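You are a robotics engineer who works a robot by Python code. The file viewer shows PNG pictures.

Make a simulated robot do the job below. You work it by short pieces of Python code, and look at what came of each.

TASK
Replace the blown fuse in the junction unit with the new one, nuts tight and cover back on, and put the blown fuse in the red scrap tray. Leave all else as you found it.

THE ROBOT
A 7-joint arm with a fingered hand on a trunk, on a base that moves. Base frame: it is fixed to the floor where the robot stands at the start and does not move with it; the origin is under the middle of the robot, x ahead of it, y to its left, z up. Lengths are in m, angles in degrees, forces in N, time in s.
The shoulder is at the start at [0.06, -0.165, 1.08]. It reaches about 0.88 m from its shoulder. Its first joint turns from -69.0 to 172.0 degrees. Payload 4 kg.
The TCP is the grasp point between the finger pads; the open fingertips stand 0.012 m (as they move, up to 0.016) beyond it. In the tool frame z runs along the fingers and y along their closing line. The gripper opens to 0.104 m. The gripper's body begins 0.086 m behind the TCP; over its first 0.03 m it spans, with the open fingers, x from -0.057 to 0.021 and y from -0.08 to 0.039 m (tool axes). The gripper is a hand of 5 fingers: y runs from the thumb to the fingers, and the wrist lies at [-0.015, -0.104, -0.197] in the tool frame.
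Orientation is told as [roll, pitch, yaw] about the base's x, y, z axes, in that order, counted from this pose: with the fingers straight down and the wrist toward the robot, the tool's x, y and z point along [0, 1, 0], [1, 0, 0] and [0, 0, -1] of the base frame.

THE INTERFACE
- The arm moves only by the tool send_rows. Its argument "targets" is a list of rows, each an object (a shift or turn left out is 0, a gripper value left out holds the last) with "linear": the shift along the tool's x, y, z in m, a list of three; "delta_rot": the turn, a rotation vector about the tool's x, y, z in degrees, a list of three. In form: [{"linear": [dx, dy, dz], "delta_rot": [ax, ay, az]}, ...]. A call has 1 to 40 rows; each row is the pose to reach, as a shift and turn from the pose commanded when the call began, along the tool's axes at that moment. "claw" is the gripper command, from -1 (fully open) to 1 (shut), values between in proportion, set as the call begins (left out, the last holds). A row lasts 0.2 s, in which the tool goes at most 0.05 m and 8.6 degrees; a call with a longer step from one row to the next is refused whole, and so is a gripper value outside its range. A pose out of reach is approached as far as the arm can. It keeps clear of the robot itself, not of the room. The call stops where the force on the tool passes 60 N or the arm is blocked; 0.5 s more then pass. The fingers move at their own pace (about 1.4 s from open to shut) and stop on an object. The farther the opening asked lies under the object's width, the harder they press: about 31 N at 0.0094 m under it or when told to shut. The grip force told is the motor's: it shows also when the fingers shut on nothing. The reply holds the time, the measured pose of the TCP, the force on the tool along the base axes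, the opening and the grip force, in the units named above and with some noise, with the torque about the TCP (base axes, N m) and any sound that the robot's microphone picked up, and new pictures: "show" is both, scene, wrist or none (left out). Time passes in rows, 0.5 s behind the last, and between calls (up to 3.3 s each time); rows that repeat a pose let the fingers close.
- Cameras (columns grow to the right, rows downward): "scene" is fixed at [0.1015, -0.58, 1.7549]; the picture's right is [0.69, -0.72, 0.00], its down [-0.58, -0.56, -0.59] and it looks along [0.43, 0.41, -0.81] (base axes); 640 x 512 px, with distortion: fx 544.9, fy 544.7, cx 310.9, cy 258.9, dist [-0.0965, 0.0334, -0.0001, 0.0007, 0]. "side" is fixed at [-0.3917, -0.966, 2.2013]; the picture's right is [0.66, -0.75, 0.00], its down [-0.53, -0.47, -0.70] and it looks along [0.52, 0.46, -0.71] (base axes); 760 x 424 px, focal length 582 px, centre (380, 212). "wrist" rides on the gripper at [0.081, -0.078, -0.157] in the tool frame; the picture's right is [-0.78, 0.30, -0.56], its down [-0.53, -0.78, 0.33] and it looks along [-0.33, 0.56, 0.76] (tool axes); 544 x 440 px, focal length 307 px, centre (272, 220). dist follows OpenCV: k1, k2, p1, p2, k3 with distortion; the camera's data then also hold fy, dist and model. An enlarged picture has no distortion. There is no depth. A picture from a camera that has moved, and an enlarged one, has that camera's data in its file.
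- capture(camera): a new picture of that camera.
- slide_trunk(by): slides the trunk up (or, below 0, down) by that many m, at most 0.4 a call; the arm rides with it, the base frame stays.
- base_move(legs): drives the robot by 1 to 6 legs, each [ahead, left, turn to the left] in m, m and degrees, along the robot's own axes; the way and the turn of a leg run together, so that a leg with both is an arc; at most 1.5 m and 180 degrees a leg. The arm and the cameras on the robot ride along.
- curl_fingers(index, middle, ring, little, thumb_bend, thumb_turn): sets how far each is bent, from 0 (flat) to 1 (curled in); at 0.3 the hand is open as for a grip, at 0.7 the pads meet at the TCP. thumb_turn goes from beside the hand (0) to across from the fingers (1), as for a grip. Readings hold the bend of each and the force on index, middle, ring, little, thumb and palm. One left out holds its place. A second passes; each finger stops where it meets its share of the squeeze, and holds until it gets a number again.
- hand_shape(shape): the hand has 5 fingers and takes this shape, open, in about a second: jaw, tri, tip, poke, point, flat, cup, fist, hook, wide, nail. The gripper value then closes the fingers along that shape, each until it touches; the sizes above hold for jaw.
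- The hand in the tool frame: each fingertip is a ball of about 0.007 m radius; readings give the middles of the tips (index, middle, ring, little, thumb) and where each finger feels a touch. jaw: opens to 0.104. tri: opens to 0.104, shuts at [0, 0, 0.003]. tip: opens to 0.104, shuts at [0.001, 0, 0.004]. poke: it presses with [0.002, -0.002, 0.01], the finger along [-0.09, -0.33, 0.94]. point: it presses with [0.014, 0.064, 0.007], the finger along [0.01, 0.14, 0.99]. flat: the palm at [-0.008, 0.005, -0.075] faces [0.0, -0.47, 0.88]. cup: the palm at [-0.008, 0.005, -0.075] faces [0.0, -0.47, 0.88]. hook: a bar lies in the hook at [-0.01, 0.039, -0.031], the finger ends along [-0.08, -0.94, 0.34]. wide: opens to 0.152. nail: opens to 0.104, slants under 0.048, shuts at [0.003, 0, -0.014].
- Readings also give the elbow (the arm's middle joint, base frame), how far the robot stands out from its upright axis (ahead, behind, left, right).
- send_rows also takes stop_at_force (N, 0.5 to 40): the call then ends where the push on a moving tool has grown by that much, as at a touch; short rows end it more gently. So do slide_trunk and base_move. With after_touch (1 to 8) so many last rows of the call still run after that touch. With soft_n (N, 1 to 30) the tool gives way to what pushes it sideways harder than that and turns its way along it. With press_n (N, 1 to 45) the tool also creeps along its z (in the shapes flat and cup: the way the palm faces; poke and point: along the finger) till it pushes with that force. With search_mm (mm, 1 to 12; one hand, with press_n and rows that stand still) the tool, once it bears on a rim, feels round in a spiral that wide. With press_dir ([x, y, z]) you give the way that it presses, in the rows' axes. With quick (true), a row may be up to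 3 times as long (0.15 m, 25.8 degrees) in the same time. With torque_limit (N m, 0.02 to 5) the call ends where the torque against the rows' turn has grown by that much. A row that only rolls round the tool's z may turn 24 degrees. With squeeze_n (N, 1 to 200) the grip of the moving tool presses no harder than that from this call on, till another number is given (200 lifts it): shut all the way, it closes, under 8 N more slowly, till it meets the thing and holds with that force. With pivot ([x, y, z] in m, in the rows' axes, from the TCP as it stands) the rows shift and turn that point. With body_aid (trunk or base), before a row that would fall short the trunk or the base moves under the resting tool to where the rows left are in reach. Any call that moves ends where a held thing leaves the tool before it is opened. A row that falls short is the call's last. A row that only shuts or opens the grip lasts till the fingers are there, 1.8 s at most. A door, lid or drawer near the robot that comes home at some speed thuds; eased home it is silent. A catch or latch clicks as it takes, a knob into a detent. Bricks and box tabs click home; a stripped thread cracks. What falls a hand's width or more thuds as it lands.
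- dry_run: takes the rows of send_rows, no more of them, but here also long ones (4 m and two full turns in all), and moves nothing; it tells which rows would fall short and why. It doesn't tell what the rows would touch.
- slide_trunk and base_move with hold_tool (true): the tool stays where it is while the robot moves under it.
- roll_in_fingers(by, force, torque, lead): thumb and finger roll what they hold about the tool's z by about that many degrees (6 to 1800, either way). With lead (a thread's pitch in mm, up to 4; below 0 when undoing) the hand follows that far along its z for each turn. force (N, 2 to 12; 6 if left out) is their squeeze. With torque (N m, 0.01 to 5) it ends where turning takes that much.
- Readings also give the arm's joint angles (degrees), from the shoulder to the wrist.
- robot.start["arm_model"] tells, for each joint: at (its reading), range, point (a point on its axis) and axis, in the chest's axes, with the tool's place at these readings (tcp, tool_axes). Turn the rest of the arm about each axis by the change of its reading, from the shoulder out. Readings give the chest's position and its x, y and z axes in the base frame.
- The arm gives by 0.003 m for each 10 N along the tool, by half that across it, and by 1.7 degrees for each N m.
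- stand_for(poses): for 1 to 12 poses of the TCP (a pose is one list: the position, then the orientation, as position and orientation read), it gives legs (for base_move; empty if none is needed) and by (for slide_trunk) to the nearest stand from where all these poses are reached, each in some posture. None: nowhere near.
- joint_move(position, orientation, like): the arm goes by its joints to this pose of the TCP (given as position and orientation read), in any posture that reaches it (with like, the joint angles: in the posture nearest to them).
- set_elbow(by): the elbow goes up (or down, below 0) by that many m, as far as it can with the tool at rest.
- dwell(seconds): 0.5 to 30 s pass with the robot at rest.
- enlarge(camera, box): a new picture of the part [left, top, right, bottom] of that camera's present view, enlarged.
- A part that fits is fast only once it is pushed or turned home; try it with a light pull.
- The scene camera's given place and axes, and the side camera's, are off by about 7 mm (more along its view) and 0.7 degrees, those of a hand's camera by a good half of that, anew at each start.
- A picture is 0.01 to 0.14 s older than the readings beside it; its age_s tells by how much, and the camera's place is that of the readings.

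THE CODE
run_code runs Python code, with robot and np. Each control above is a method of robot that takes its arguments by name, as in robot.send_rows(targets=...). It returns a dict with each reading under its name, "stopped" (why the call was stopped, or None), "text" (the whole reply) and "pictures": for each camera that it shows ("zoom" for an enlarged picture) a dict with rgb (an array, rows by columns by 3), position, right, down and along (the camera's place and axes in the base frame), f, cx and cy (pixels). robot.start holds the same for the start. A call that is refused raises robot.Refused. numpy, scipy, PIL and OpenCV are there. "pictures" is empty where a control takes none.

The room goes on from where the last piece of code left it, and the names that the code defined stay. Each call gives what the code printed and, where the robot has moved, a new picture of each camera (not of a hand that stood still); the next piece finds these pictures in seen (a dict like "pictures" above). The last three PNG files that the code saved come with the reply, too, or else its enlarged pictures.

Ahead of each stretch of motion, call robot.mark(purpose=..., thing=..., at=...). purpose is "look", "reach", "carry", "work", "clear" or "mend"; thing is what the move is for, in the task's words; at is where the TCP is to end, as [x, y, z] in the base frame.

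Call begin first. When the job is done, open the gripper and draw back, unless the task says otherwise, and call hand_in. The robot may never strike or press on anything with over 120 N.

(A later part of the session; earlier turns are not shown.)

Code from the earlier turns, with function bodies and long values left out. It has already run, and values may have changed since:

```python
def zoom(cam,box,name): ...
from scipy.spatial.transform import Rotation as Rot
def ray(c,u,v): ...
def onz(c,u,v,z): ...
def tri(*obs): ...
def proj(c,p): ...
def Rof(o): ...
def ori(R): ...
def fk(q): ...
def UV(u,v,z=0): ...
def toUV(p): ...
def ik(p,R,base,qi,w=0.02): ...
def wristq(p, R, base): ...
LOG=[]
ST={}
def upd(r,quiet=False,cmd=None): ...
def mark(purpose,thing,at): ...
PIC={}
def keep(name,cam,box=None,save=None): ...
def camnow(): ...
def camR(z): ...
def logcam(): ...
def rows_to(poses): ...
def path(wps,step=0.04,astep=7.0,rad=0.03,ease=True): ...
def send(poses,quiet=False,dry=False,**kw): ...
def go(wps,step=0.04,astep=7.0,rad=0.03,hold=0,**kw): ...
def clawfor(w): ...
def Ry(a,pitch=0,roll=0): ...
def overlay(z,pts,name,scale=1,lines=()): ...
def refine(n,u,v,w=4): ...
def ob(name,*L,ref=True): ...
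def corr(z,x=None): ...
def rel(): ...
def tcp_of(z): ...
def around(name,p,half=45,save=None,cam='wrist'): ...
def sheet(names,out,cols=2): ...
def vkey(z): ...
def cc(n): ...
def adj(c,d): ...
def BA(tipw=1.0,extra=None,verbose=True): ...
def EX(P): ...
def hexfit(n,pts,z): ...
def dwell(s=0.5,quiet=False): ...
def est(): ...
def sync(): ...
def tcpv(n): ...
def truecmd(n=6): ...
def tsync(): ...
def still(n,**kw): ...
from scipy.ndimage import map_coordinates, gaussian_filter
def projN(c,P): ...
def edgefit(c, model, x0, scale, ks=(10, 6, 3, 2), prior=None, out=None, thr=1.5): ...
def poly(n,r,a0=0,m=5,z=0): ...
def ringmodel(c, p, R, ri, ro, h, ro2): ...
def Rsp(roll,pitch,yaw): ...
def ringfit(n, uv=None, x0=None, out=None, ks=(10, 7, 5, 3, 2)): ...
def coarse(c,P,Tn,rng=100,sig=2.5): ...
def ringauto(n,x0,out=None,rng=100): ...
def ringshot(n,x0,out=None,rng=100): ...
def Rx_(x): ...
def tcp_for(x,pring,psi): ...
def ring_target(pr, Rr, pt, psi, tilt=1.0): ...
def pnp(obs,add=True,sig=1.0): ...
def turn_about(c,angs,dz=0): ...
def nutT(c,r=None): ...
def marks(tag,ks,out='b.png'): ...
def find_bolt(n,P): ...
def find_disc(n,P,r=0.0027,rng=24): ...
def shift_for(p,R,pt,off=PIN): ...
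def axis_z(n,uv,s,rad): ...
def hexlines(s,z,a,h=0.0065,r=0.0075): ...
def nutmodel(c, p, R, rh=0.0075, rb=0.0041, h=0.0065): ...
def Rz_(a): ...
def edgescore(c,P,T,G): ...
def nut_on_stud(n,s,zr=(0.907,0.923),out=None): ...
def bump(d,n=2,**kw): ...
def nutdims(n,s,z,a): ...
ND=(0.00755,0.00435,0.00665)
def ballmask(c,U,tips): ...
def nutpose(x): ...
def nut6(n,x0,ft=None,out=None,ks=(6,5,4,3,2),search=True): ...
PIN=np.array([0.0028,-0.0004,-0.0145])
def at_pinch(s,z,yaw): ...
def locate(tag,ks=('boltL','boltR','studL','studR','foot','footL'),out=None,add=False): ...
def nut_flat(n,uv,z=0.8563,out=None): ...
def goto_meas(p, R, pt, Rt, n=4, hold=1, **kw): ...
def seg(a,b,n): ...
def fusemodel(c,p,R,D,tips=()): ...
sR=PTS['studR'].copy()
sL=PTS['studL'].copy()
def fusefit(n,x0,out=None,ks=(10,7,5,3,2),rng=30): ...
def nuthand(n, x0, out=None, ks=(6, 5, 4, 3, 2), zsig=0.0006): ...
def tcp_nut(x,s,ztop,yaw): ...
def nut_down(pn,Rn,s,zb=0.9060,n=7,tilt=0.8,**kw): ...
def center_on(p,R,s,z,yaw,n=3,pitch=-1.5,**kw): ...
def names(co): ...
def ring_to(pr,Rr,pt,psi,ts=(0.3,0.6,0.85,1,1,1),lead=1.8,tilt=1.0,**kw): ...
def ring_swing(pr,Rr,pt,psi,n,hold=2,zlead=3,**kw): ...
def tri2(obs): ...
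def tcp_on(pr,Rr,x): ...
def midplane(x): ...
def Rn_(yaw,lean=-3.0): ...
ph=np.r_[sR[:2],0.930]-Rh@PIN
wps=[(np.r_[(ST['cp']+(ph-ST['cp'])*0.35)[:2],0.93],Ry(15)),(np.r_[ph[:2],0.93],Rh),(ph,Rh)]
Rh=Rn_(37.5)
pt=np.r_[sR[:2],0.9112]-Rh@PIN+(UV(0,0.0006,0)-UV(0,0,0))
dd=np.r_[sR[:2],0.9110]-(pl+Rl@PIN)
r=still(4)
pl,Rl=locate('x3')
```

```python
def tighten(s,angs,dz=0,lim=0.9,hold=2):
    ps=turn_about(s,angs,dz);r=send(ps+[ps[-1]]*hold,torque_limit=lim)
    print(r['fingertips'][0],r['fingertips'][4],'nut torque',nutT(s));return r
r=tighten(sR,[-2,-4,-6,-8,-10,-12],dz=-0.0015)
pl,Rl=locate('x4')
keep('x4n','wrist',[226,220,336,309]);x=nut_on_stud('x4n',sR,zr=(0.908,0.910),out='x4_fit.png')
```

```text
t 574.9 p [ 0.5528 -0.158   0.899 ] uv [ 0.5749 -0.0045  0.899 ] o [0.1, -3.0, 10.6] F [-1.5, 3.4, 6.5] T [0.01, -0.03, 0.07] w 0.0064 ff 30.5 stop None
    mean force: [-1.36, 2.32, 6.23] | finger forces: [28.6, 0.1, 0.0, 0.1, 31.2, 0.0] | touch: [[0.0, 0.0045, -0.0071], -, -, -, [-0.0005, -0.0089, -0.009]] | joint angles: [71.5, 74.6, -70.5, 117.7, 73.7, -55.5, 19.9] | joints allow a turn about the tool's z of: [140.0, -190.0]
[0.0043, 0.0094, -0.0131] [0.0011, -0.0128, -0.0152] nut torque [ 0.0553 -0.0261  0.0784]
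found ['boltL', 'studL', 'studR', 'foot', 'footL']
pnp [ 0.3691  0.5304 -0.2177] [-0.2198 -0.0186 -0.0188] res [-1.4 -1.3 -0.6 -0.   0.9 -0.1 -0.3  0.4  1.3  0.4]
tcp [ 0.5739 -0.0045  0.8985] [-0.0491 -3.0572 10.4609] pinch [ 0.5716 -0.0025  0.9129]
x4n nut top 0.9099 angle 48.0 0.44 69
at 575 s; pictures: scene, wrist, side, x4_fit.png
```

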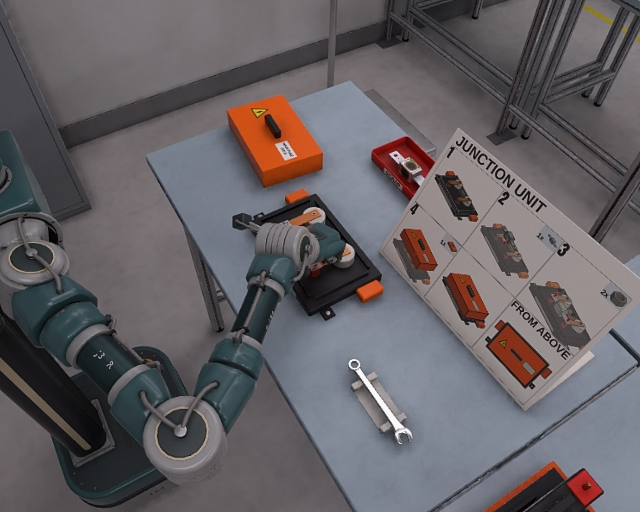

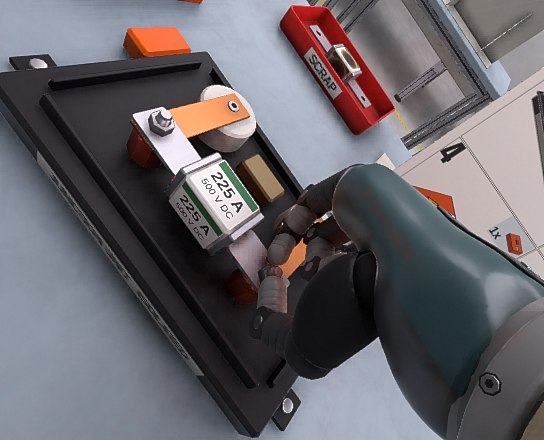

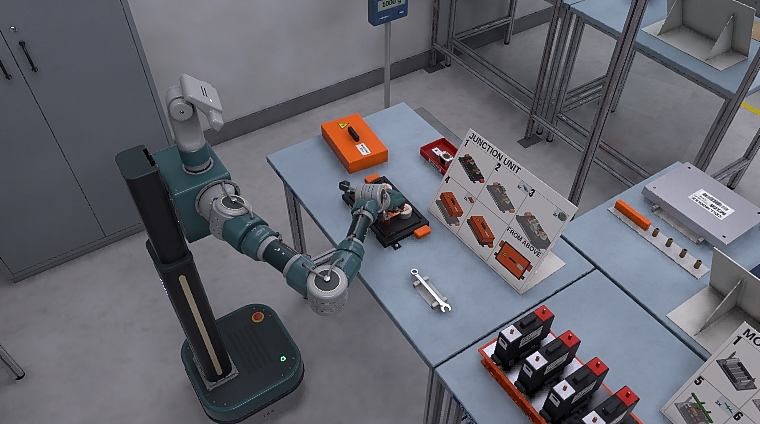

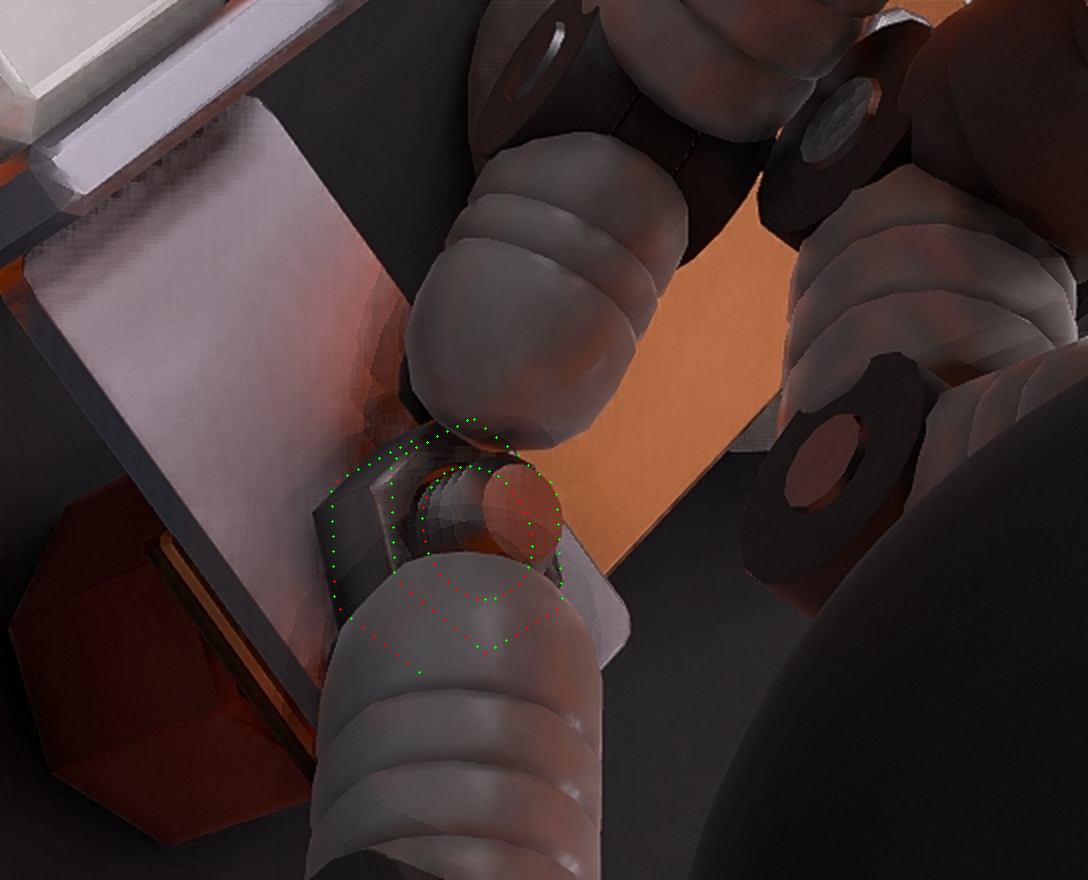

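```python
r=tighten(sR,[-2.5,-5,-7.5,-10,-12.5,-15])
pl,Rl=locate('x5')
keep('x5n','wrist',[226,220,336,309],save='x5n.png')
```

```text
t 576.6 p [ 0.5526 -0.1584  0.8992] uv [ 0.5748 -0.005   0.8992] o [0.3, -3.2, -4.5] F [-0.9, 1.3, 6.5] T [-0.01, 0.0, 0.15] w 0.0062 ff 31.1 stop None
    mean force: [-1.12, 2.08, 6.23] | finger forces: [27.6, 0.1, 0.1, 0.0, 29.8, 0.0] | touch: [[-0.0001, 0.005, -0.0067], -, -, -, [0.0017, -0.0079, -0.0088]] | joint angles: [70.9, 73.3, -70.1, 122.0, 60.5, -62.6, 42.5] | joints allow a turn about the tool's z of: [130.0, -200.0]
[0.0043, 0.0094, -0.0131] [0.0011, -0.0128, -0.0152] nut torque [-0.0004 -0.0044  0.1522]
found ['boltL', 'studL', 'studR', 'foot']
pnp [-1.6579 -0.3671  0.2087] [ 0.0162  0.0376 -0.0089] res [-0.7 -0.6  0.4  0.4  0.5 -0.2 -0.5  0.5]
tcp [ 0.5737 -0.005   0.8988] [ 0.2752 -3.2842 -4.5145] pinch [ 0.572  -0.0026  0.9132]
at 577 s; pictures: scene, wrist, side, x5n.png
```

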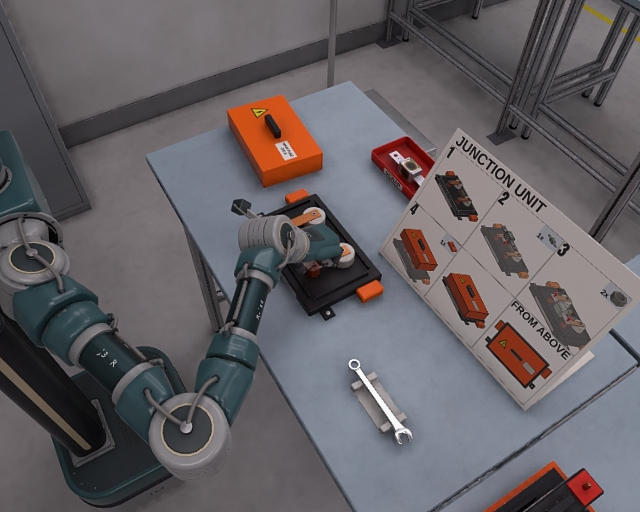

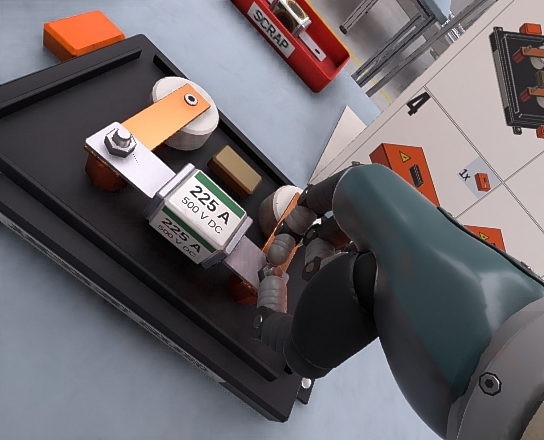

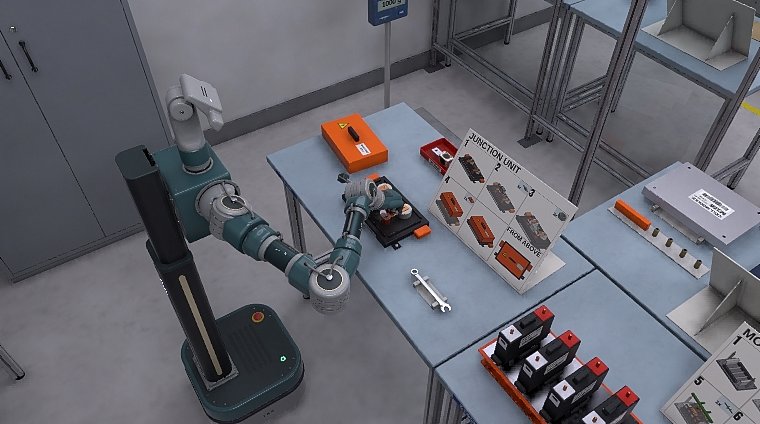

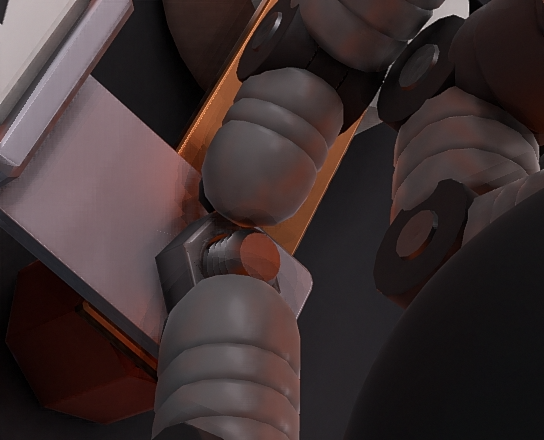

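```python
r=tighten(sR,[-2.5,-5,-7.5,-10,-12.5,-15,-17.5,-20],lim=0.6)
pl,Rl=locate('x6')
keep('x6n','wrist',[226,220,336,309],save='x6n.png')
```

```text
t 578.7 p [ 0.552  -0.1579  0.8986] uv [ 0.5741 -0.0046  0.8986] o [0.2, -3.2, -24.7] F [2.1, 0.2, 6.5] T [0.02, 0.04, 0.22] w 0.0062 ff 31.1 stop None
    mean force: [2.53, -0.38, 5.76] | finger forces: [29.8, 0.0, 0.0, 0.0, 29.0, 0.1] | touch: [[-0.0001, 0.0049, -0.0072], -, -, -, [0.0025, -0.0083, -0.0095]] | joint angles: [71.5, 68.6, -71.1, 125.4, 48.8, -77.9, 67.0] | joints allow a turn about the tool's z of: [110.0, -220.0]
[0.0043, 0.0094, -0.0131] [0.0022, -0.0116, -0.015] nut torque [ 0.016  -0.0081  0.2228]
found ['boltL', 'boltR', 'studL', 'studR']
pnp [-0.6237 -0.8325 -0.1303] [-0.0272  0.0098  0.0643] res [-0.6 -0.3  0.1 -0.1  0.4  0.4 -0.   0. ]
tcp [ 0.5732 -0.0056  0.8988] [  0.3128  -3.2383 -24.4045] pinch [ 0.5724 -0.0028  0.9133]
at 579 s; pictures: scene, wrist, side, x6n.png
```

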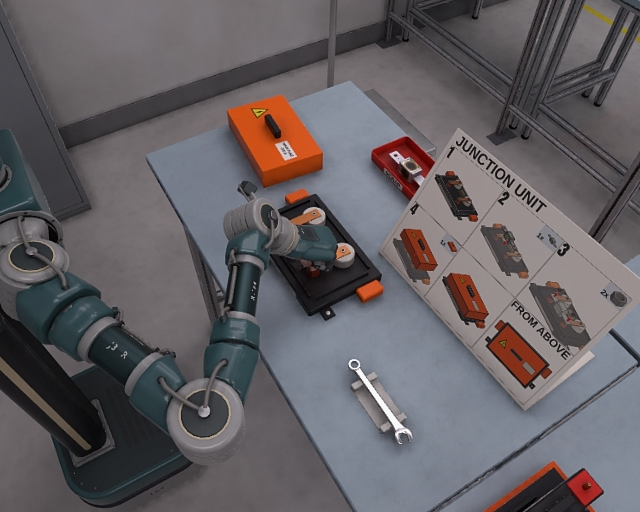

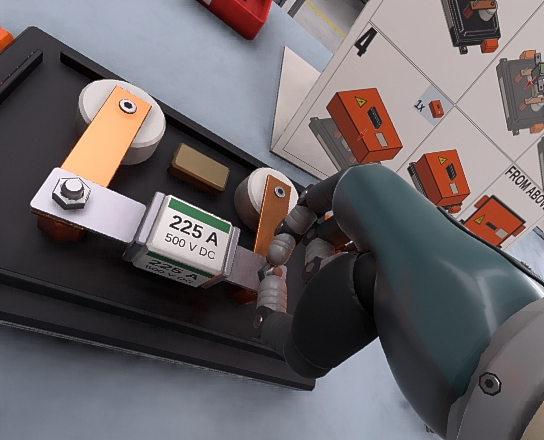

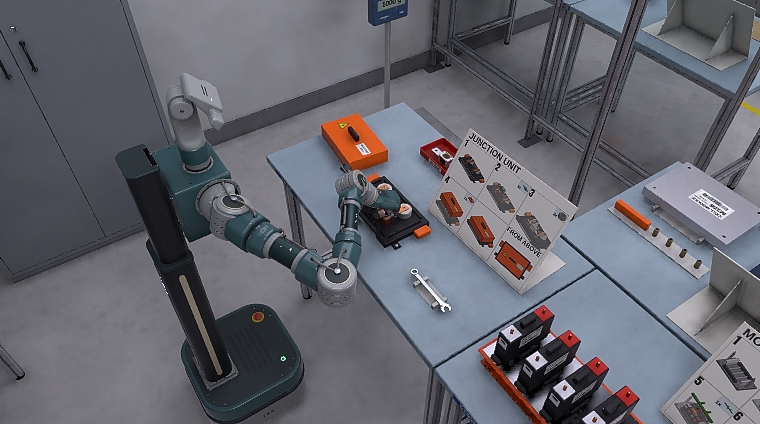

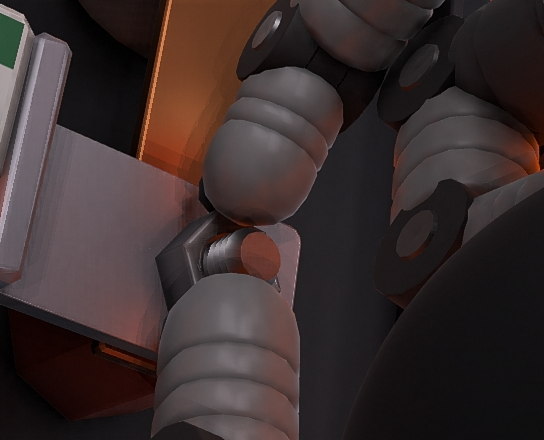

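```python
r=tighten(sR,list(-3.0*np.arange(1,9)),lim=0.35)
pl,Rl=locate('x7')
keep('x7n','wrist',[226,220,336,309],save='x7n.png')
```

```text
t 580.9 p [ 0.5497 -0.1589  0.8996] uv [ 0.5722 -0.0062  0.8996] o [0.2, -2.9, -48.3] F [-1.6, 0.4, 8.0] T [0.03, -0.05, 0.27] w 0.0062 ff 31.1 stop None
    mean force: [0.31, 0.02, 7.43] | finger forces: [30.5, 0.0, 0.1, 0.0, 33.7, 0.0] | touch: [[0.0005, 0.0049, -0.007], -, -, -, [0.0031, -0.0078, -0.0085]] | joint angles: [71.7, 59.8, -70.8, 123.9, 43.7, -99.2, 89.1] | joints allow a turn about the tool's z of: [80.0, -250.0]
[0.0043, 0.0094, -0.0131] [0.0016, -0.0131, -0.0147] nut torque [ 0.0192 -0.0252  0.2666]
found ['boltR', 'studL', 'studR']
pnp [-1.0425  0.6235 -0.0282] [0.0045 0.0073 0.0713] res [-0.1 -0.6  0.1  0.3 -0.1  0.1]
tcp [ 0.5725 -0.0062  0.8989] [  0.2658  -2.8947 -48.2203] pinch [ 0.573  -0.0033  0.9133]
at 581 s; pictures: scene, wrist, side, x7n.png
```

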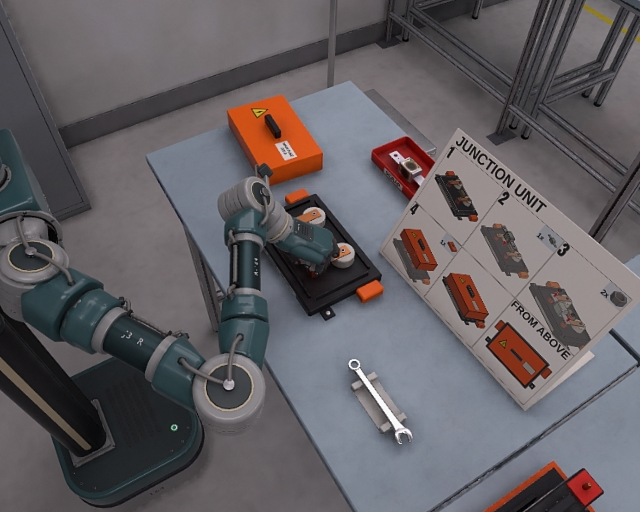

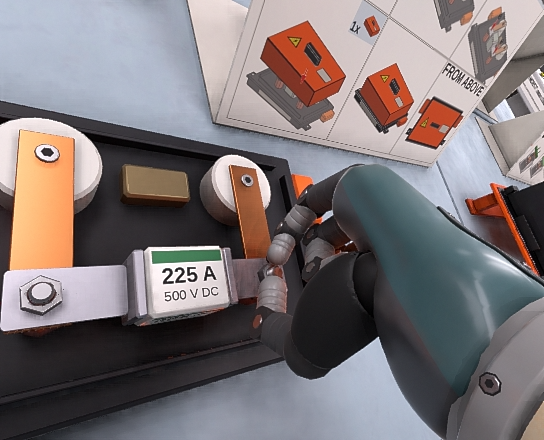

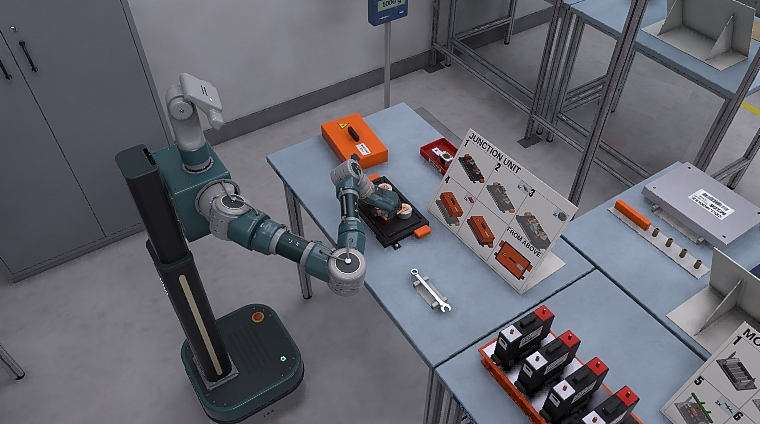

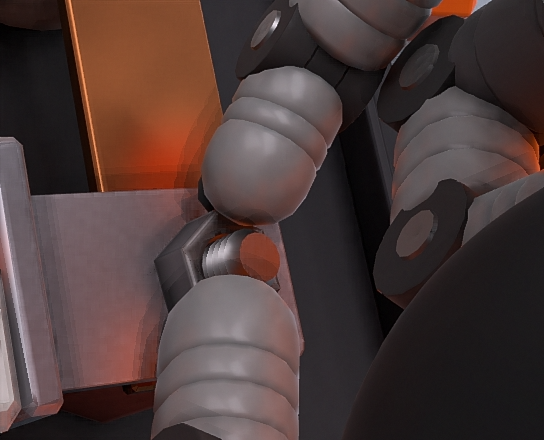

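```python
r=tighten(sR,[-2,-4,-6,-8],lim=0.3)
keep('x8n','wrist',[226,220,336,309],save='x8n.png')
```

```text
t 582.1 p [ 0.5496 -0.1587  0.8997] uv [ 0.572  -0.0061  0.8997] o [0.6, -3.1, -56.2] F [2.1, -0.8, 7.8] T [-0.01, 0.0, 0.33] w 0.0062 ff 30.4 stop None
    mean force: [2.05, -0.09, 7.46] | finger forces: [33.4, 0.0, 0.0, 0.0, 33.3, 0.0] | touch: [[-0.0004, 0.006, -0.0066], -, -, -, [0.0031, -0.0073, -0.008]] | joint angles: [71.6, 56.9, -70.5, 122.8, 43.2, -105.6, 96.0] | joints allow a turn about the tool's z of: [90.0, -260.0]
[0.0035, 0.0109, -0.0123] [0.0005, -0.0128, -0.0152] nut torque [-0.0368 -0.0299  0.3342]
at 582 s; pictures: scene, wrist, side, x8n.png
```

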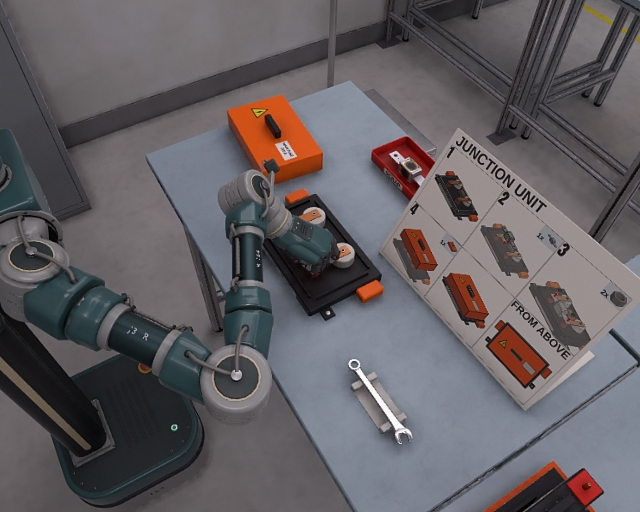

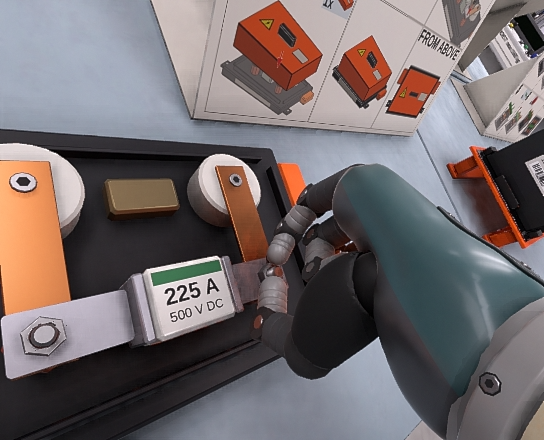

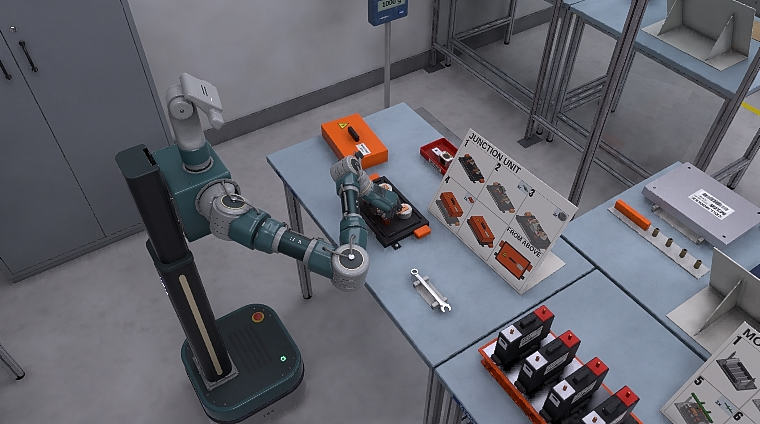

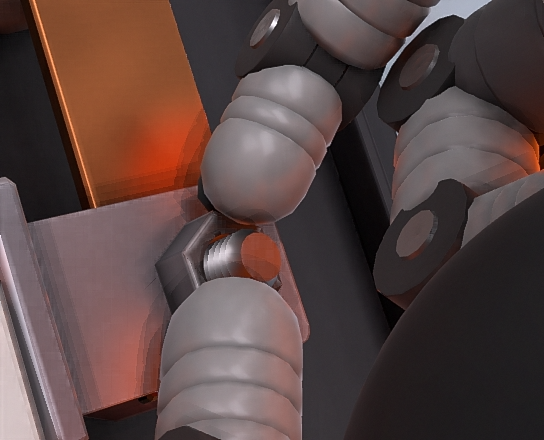

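```python
print(ND)
def seen_at(n_,s):
    z=PIC[n_];c_=cc(n_);u_,v_=proj(c_,s);h_,w_=z['rgb'].shape[:2];d_=s-c_['position'];D=np.linalg.norm(d_)
    if 30<u_<w_-30 and 30<v_<h_-30 and c_['f']/D>2500: return round(c_['f']/D/1000,1),round(np.degrees(np.arccos(-d_[2]/D)))
ks=list(PIC.keys());i0=ks.index('s_in');i1=ks.index('w38m')
for n_ in ks[i0:i1]:
    a,b=seen_at(n_,sL),seen_at(n_,sR)
    if a or b: print(n_,'L',a,'R',b)
for l in LOG:
    if 70<l['clock']<135 and 'fingers rolled' in l['text']: print(l['clock'],toUV(l['position']),[x for x in l['text'].split('\n') if x.split(':')[0] in('fingers rolled','strokes','stopped')])
```

```text
(0.00755, 0.00435, 0.00665)
s_in L None R (np.float64(2.6), 37)
s_nutL L (np.float64(5.9), 41) R None
s_nutR L None R (np.float64(6.3), 37)
w10L L (np.float64(7.9), 14) R None
w10R L None R (np.float64(7.6), 23)
w10m L (np.float64(2.8), 14) R (np.float64(2.7), 23)
w11L L (np.float64(7.9), 14) R None
w11R L None R (np.float64(7.6), 23)
w11m L (np.float64(2.8), 14) R (np.float64(2.7), 23)
w21r L None R (np.float64(9.4), 32)
w21n L None R (np.float64(9.4), 32)
w22r L None R (np.float64(10.0), 34)
w22n L None R (np.float64(9.9), 34)
w23r L None R (np.float64(10.6), 36)
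w24r L None R (np.float64(10.6), 36)
w25r L None R (np.float64(10.5), 36)
w26r L None R (np.float64(10.6), 37)
w27r L None R (np.float64(9.2), 32)
w28r L (np.float64(9.6), 30) R None
w28studL L (np.float64(9.6), 30) R None
w28studR L None R (np.float64(6.9), 52)
w29r L (np.float64(10.0), 33) R None
w29studL L (np.float64(10.0), 33) R None
w29studR L None R (np.float64(7.0), 54)
w30r L (np.float64(10.6), 34) R None
w31r L (np.float64(10.4), 35) R None
w32r L (np.float64(10.6), 35) R None
w33r L (np.float64(9.1), 29) R None
w37m L None R (np.float64(5.0), 33)
w37studL L (np.float64(8.9), 30) R None
w37studR L None R (np.float64(8.6), 33)
w38studL L (np.float64(10.3), 36) R None
w38studR L None R (np.float64(10.0), 38)
106.1 [ 0.5723 -0.0065  0.8975] ['fingers rolled: -449.0', 'strokes: 12']
124.2 [ 0.5718 -0.0002  0.904 ] ['fingers rolled: -59.0', 'strokes: 1', 'stopped: the grip shut on nothing']
at 582 s; pictures: none, as the robot has not moved
```

```python
def protr(n_,s,a0,z0=0.909,out=None,rs=0.00295):
    c_=cc(n_)
    G=[np.gradient(gaussian_filter(c_['rgb'][...,k].astype(float),1.5)) for k in range(3)]
    def m(x,_):
        top=np.r_[x[0],x[1],0.9146];pn_=np.r_[x[0],x[1],x[2]]
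        P,T,v=nutmodel(c_,pn_,Rz_(x[3]),*ND)
        v=v.copy();v[48:84]=False
        # hide what the stud covers
        U=projN(c_,P);a_=projN(c_,top[None])[0];b_=projN(c_,pn_[None])[0];sc=c_['f']/np.linalg.norm(top-c_['position'])
        t=np.clip((U-b_)@(a_-b_)/np.sum((a_-b_)**2),0,1);v&=np.linalg.norm(U-b_-t[:,None]*(a_-b_),axis=1)>0.0044*sc
        D,TD=poly(48,x[4],m=1)
        return np.r_[P,D+top],np.r_[T,TD],np.r_[v,np.ones(48,bool)]
    best=(-1,)
    for du in np.arange(-0.003,0.0031,0.0003):
        for dv in np.arange(-0.003,0.0031,0.0003):
            x=[s[0]+du,s[1]+dv,z0,a0,rs];P,T,v=m(x,0);sc=edgescore(c_,P[v],T[v],G)
            if sc>best[0]: best=(sc,x)
    x,e,k=edgefit(c_,m,best[1],[1e-3,1e-3,1e-3,1,1e-3],ks=(4,3,2,2),out=out)
    print(n_,'stand-out mm',round((0.9146-x[2])*1000,3),'angle',round(x[3]%60,1),'rs',round(x[4]*1000,2),e,k);return x
print('right as found');
for n_ in ('w21n','w10R','w11R','s_nutR','w22n'): protr(n_,sR,6.3,out='pr_%s.png'%n_ if n_=='w21n' else None)
print('right loosened 35');protr('w37studR',sR,41);protr('w38studR',sR,41)
print('right finger tight')
for n_ in ('sp4n','sp5r','sp5studR','x1n','x2n','rr3'): protr(n_,sR,7,out='pr_%s.png'%n_ if n_=='sp5r' else None)
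```

```text
right as found
w21n stand-out mm 5.084 angle 5.9 rs 2.88 0.3 70
w10R stand-out mm 5.356 angle 6.0 rs 2.96 0.25 115
w11R stand-out mm 5.359 angle 6.0 rs 2.96 0.24 115
s_nutR stand-out mm 5.63 angle 6.0 rs 2.93 0.24 105
w22n stand-out mm 5.717 angle 6.3 rs 2.97 0.27 83
right loosened 35
w37studR stand-out mm 5.505 angle 43.6 rs 2.96 0.25 110
w38studR stand-out mm 5.536 angle 43.6 rs 2.95 0.25 108
right finger tight
sp4n stand-out mm 5.493 angle 7.1 rs 2.96 0.3 95
sp5r stand-out mm 5.488 angle 7.3 rs 2.95 0.3 108
sp5studR stand-out mm 5.485 angle 7.4 rs 2.95 0.3 106
x1n stand-out mm 5.576 angle 7.0 rs 2.96 0.27 100
x2n stand-out mm 5.61 angle 7.2 rs 2.97 0.24 103
rr3 stand-out mm 5.75 angle 7.5 rs 2.97 0.22 93
at 582 s; pictures: pr_w21n.png, pr_sp5r.png
```

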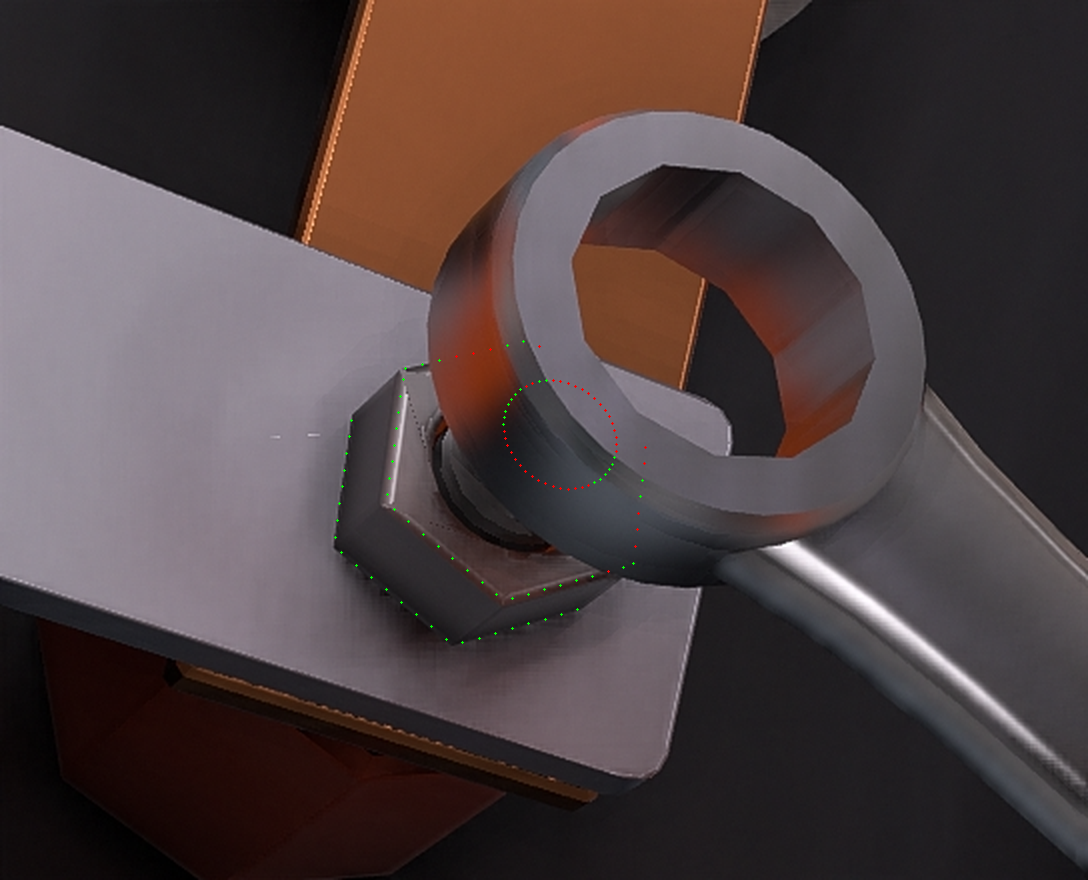

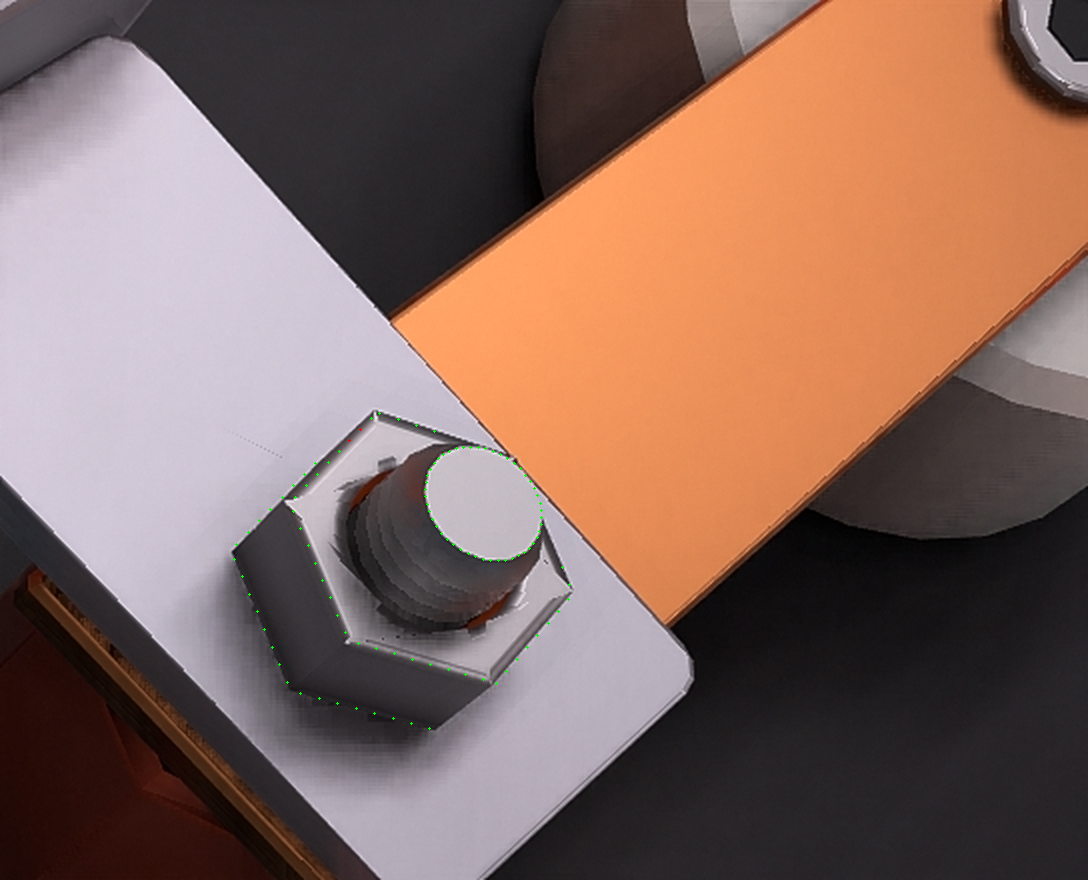

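```python
def view_of(n_,s):
    c_=cc(n_);d_=toUV(c_['position'])-toUV(s);D=np.linalg.norm(d_);return round(np.degrees(np.arccos(d_[2]/D))),round(np.degrees(np.arctan2(d_[1],d_[0]))),round(c_['f']/D/1000,1)
print('RIGHT')
for n_,a in (('w37studR',43),('w38studR',43),('w38m',43),('w39m',43),('w39studR',43),('rr2',41.5),('rr3',7.5),('x2n',7),('x1n',7),('w28studR',43),('w29studR',43),('nl4studR',7),('pk1studR',7),('pk2studR',7),('v2studR',7)):
    if n_ in PIC:
        print(view_of(n_,sR),end=' ');protr(n_,sR,a)
print('LEFT')
for n_,a in (('w10L',6),('w11L',6),('s_nutL',6),('w21L',6),('w26L',6),('w37studL',31),('w38studL',31),('w39studL',31),('w40studL',31),('w41studL',31),('sp4l',5),('sp5studL',5),('t1studL',5),('x1studL',5),('x2studL',5),('x4studL',5),('x5studL',5),('x6studL',5),('x7studL',5),('nl8studL',37),('nl9studL',5)):
    if n_ in PIC:
        try:
            print(view_of(n_,sL),end=' ');protr(n_,sL,a)
        except Exception as e: print(n_,'fail')
```

```text
RIGHT
(33, 145, np.float64(8.6)) w37studR stand-out mm 5.503 angle 43.6 rs 2.96 0.25 110
(38, 145, np.float64(10.0)) w38studR stand-out mm 5.533 angle 43.6 rs 2.95 0.25 108
(38, 145, np.float64(8.4)) w38m stand-out mm 5.563 angle 43.3 rs 2.95 0.26 109
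(38, 145, np.float64(8.4)) w39m stand-out mm 5.617 angle 39.7 rs 2.95 0.38 70
(38, 145, np.float64(10.1)) w39studR stand-out mm 5.897 angle 41.6 rs 3.0 0.38 66
(39, 146, np.float64(8.4)) rr2 stand-out mm 5.674 angle 40.4 rs 2.97 0.25 96
(39, 146, np.float64(8.3)) rr3 stand-out mm 5.756 angle 7.6 rs 2.97 0.23 93
(40, 174, np.float64(8.4)) x2n stand-out mm 5.61 angle 7.2 rs 2.97 0.24 103
(37, 174, np.float64(13.2)) x1n stand-out mm 5.576 angle 7.0 rs 2.96 0.27 100
(52, 89, np.float64(6.9)) w28studR stand-out mm 5.653 angle 43.7 rs 2.98 0.21 104
(54, 89, np.float64(7.0)) w29studR stand-out mm 5.619 angle 43.8 rs 2.98 0.18 103
(50, 115, np.float64(7.1)) nl4studR stand-out mm 5.669 angle 6.9 rs 2.95 0.24 102
(60, -120, np.float64(7.9)) pk1studR stand-out mm 5.708 angle 6.9 rs 2.96 0.09 93
(64, -121, np.float64(8.1)) pk2studR stand-out mm 5.74 angle 6.7 rs 2.97 0.21 94
LEFT
(14, -148, np.float64(7.9)) w10L stand-out mm 5.455 angle 5.7 rs 2.98 0.24 112
(14, -148, np.float64(7.9)) w11L stand-out mm 5.459 angle 5.8 rs 2.98 0.24 112
(41, -116, np.float64(5.9)) s_nutL stand-out mm 5.708 angle 7.0 rs 2.91 0.27 100
(33, -146, np.float64(9.3)) w21L stand-out mm 5.6 angle 6.0 rs 2.95 nan 0
(50, -128, np.float64(8.5)) w26L stand-out mm 5.684 angle 6.0 rs 2.94 0.26 60
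(30, -154, np.float64(8.9)) w37studL stand-out mm 5.562 angle 33.9 rs 2.98 0.25 100
(36, -152, np.float64(10.3)) w38studL stand-out mm 5.454 angle 31.3 rs 2.96 0.25 100
(36, -153, np.float64(10.3)) w39studL stand-out mm 5.563 angle 33.9 rs 2.96 0.24 97
(35, -158, np.float64(10.2)) w40studL stand-out mm 5.478 angle 34.3 rs 2.97 0.29 101
(34, -157, np.float64(10.1)) w41studL stand-out mm 5.517 angle 33.9 rs 2.97 0.27 103
(42, -133, np.float64(12.5)) sp4l stand-out mm 5.672 angle 4.4 rs 2.91 0.29 56
(46, -133, np.float64(8.4)) sp5studL stand-out mm 5.614 angle 4.8 rs 2.96 0.24 84
(43, -126, np.float64(7.7)) t1studL stand-out mm 5.725 angle 4.7 rs 2.97 0.23 83
(44, -139, np.float64(8.2)) x1studL stand-out mm 5.602 angle 4.4 rs 2.97 0.25 103
(48, -139, np.float64(8.8)) x2studL stand-out mm 5.615 angle 4.7 rs 2.97 0.24 103
(44, -146, np.float64(9.2)) x4studL stand-out mm 5.541 angle 4.6 rs 2.97 0.25 104
(38, -154, np.float64(10.1)) x5studL stand-out mm 5.662 angle 4.6 rs 2.97 0.23 97
(28, -165, np.float64(11.4)) x6studL stand-out mm 5.62 angle 4.5 rs 2.97 0.25 108
(11, 177, np.float64(12.5)) x7studL stand-out mm 5.639 angle 4.5 rs 2.97 0.22 112
(39, 141, np.float64(9.9)) nl8studL stand-out mm 5.635 angle 34.7 rs 2.98 0.26 95
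(39, 141, np.float64(9.8)) nl9studL stand-out mm 5.699 angle 5.2 rs 2.97 0.24 92
at 582 s; pictures: none, as the robot has not moved
```

```python
mark('clear','right nut',ST['cp']+[0,0,0.025])
r=still(1,claw=clawfor(0.020))
pl,Rl=locate('x9',ks=('boltL','boltR','studL','studR'))
around('x9n',np.r_[sR[:2],0.911],32);print(view_of('x9n',sR));x=protr('x9n',sR,0,out='x9_fit.png')
print([l for l in LOG[-12:] if 'sound' in l['text']])
```

```text
t 584.0 p [ 0.5499 -0.1588  0.8998] uv [ 0.5723 -0.0061  0.8998] o [0.6, -2.9, -56.2] F [-0.5, -0.2, 0.6] T [-0.03, -0.01, 0.01] w 0.0204 ff 0.0 stop None
    mean force: [0.06, 0.46, 0.25] | finger forces: [0.0, 0.0, 0.1, 0.0, 0.0, 0.0] | joint angles: [71.6, 56.8, -70.5, 122.8, 43.2, -105.7, 96.0] | joints allow a turn about the tool's z of: [90.0, -260.0]
found ['boltR', 'studR']
pnp [-0.0841  1.3641 -0.3129] [ 0.0416 -0.0013 -0.0005] res [-0.1 -0.1 -0.   0.2]
tcp [ 0.5726 -0.006   0.8991] [  0.5932  -2.9323 -56.2181] pinch [ 0.5735 -0.0032  0.9136]
(39, 96, np.float64(14.2))
x9n stand-out mm 5.725 angle 2.3 rs 2.96 0.2 95
[]
at 584 s; pictures: scene, wrist, side, x9_fit.png
```

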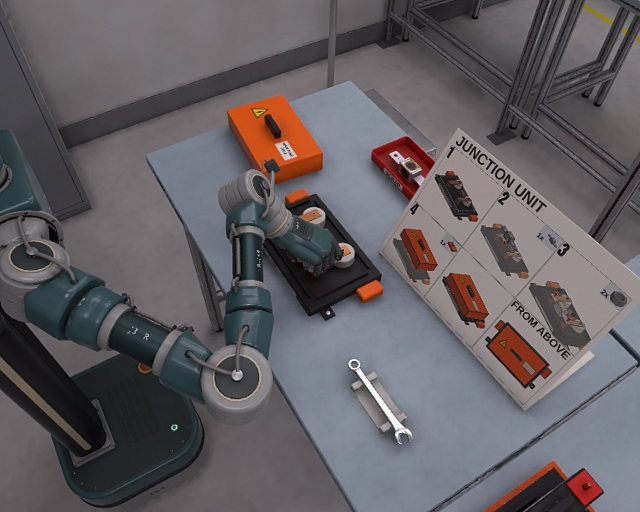

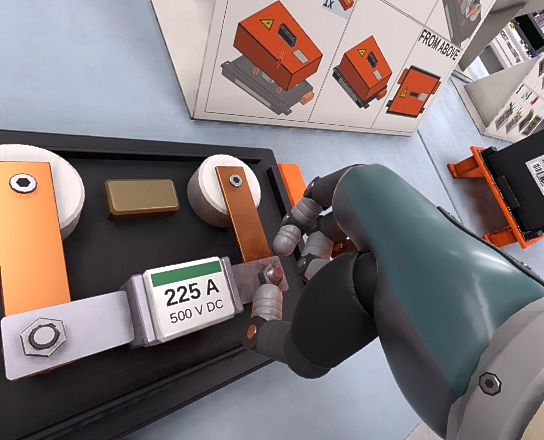

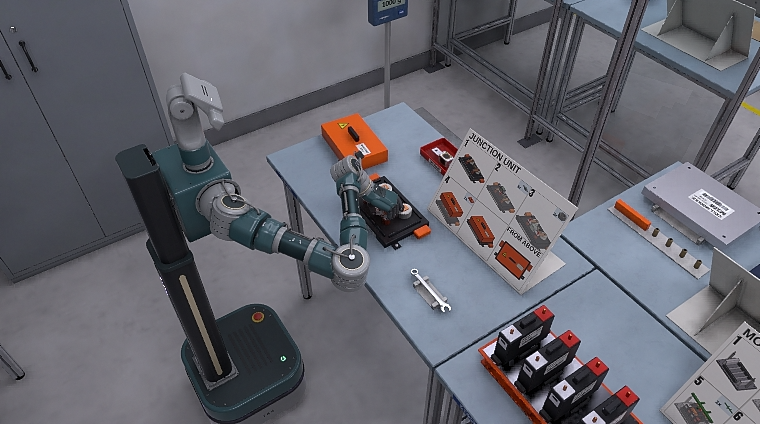

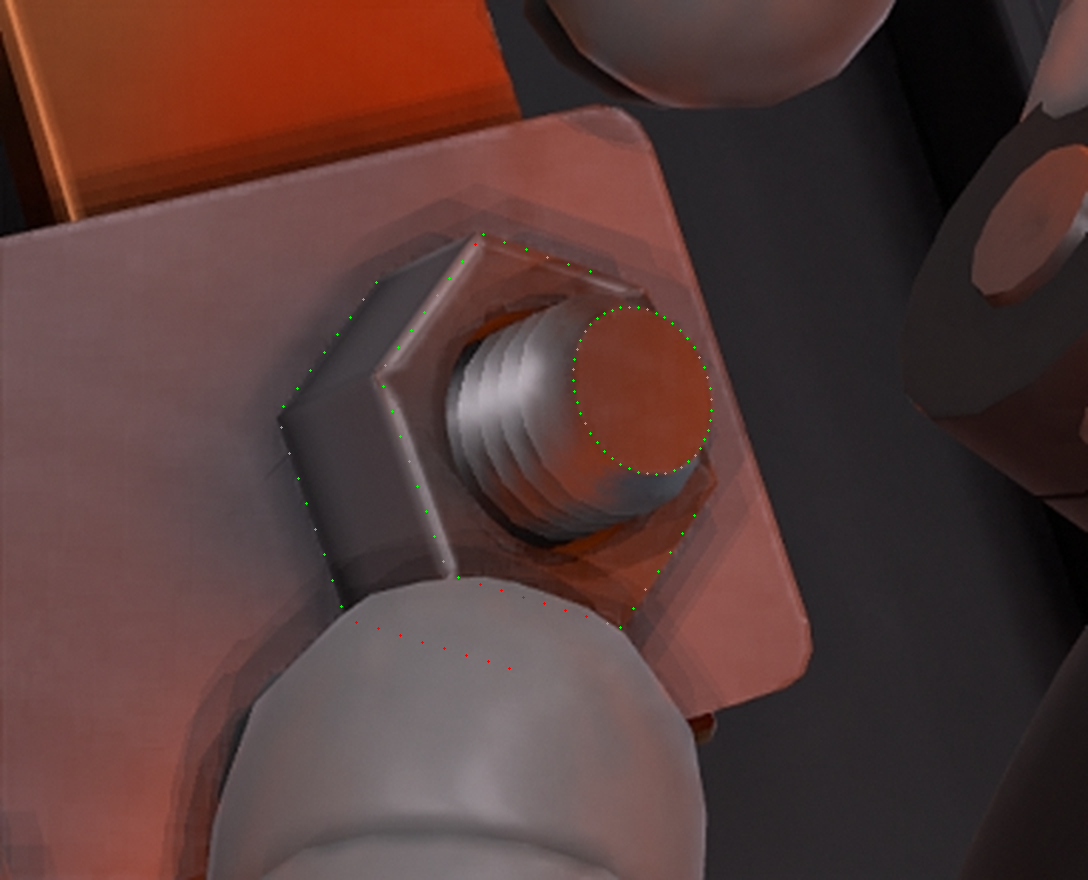

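```python
tsync()
Rh=Rn_(34.6);ph=np.r_[sL[:2],0.930]-Rh@PIN
mark('reach','left nut',np.r_[sL[:2],0.911]-Rh@PIN)
p0=ST['cp'].copy()
wps=[(np.r_[p0[:2],0.926],ST['cR']),(np.r_[ph[:2],0.930],Rn_(28)),(ph,Rh)]
go(wps,dry=True,rad=0.012)
go(wps,hold=2,rad=0.012)
pl,Rl=locate('y1')
around('y1n',np.r_[sL[:2],0.911],32);x=protr('y1n',sL,4.6,out='y1_fit.png')
around('y1r',np.r_[sR[:2],0.911],40)
```

```text
13 rows every row is in reach
fingertips at the last pose, as now bent (base frame): [[0.597, -0.043, 0.93], [0.578, -0.062, 0.964], [0.581, -0.078, 0.972], [0.583, -0.09, 0.978], [0.563, -0.056, 0.93]]
t 587.2 p [ 0.5811 -0.0516  0.9159] uv [0.5738 0.1056 0.9159] o [0.3, -3.2, 19.2] F [0.7, -0.1, -0.7] T [0.0, -0.01, -0.02] w 0.0204 ff 0.0 stop None
    mean force: [-0.01, -0.37, 0.42] | finger forces: [0.0, 0.1, 0.1, 0.1, 0.0, 0.1] | joint angles: [70.3, 59.6, -66.1, 120.0, 68.2, -63.8, 25.8] | joints allow a turn about the tool's z of: [140.0, -190.0]
found ['boltR', 'studL', 'footL']
pnp [-0.4351 -1.3308  0.1089] [-0.0066 -0.0176 -0.0407] res [ 0.1 -0.2 -0.2  0.9  0.2 -0.6]
tcp [0.5733 0.1051 0.9159] [ 0.2071 -3.246  19.1741] pinch [0.5708 0.1067 0.9304]
y1n stand-out mm 5.62 angle 4.4 rs 2.96 0.26 105
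at 587 s; pictures: scene, wrist, side, y1_fit.png
```

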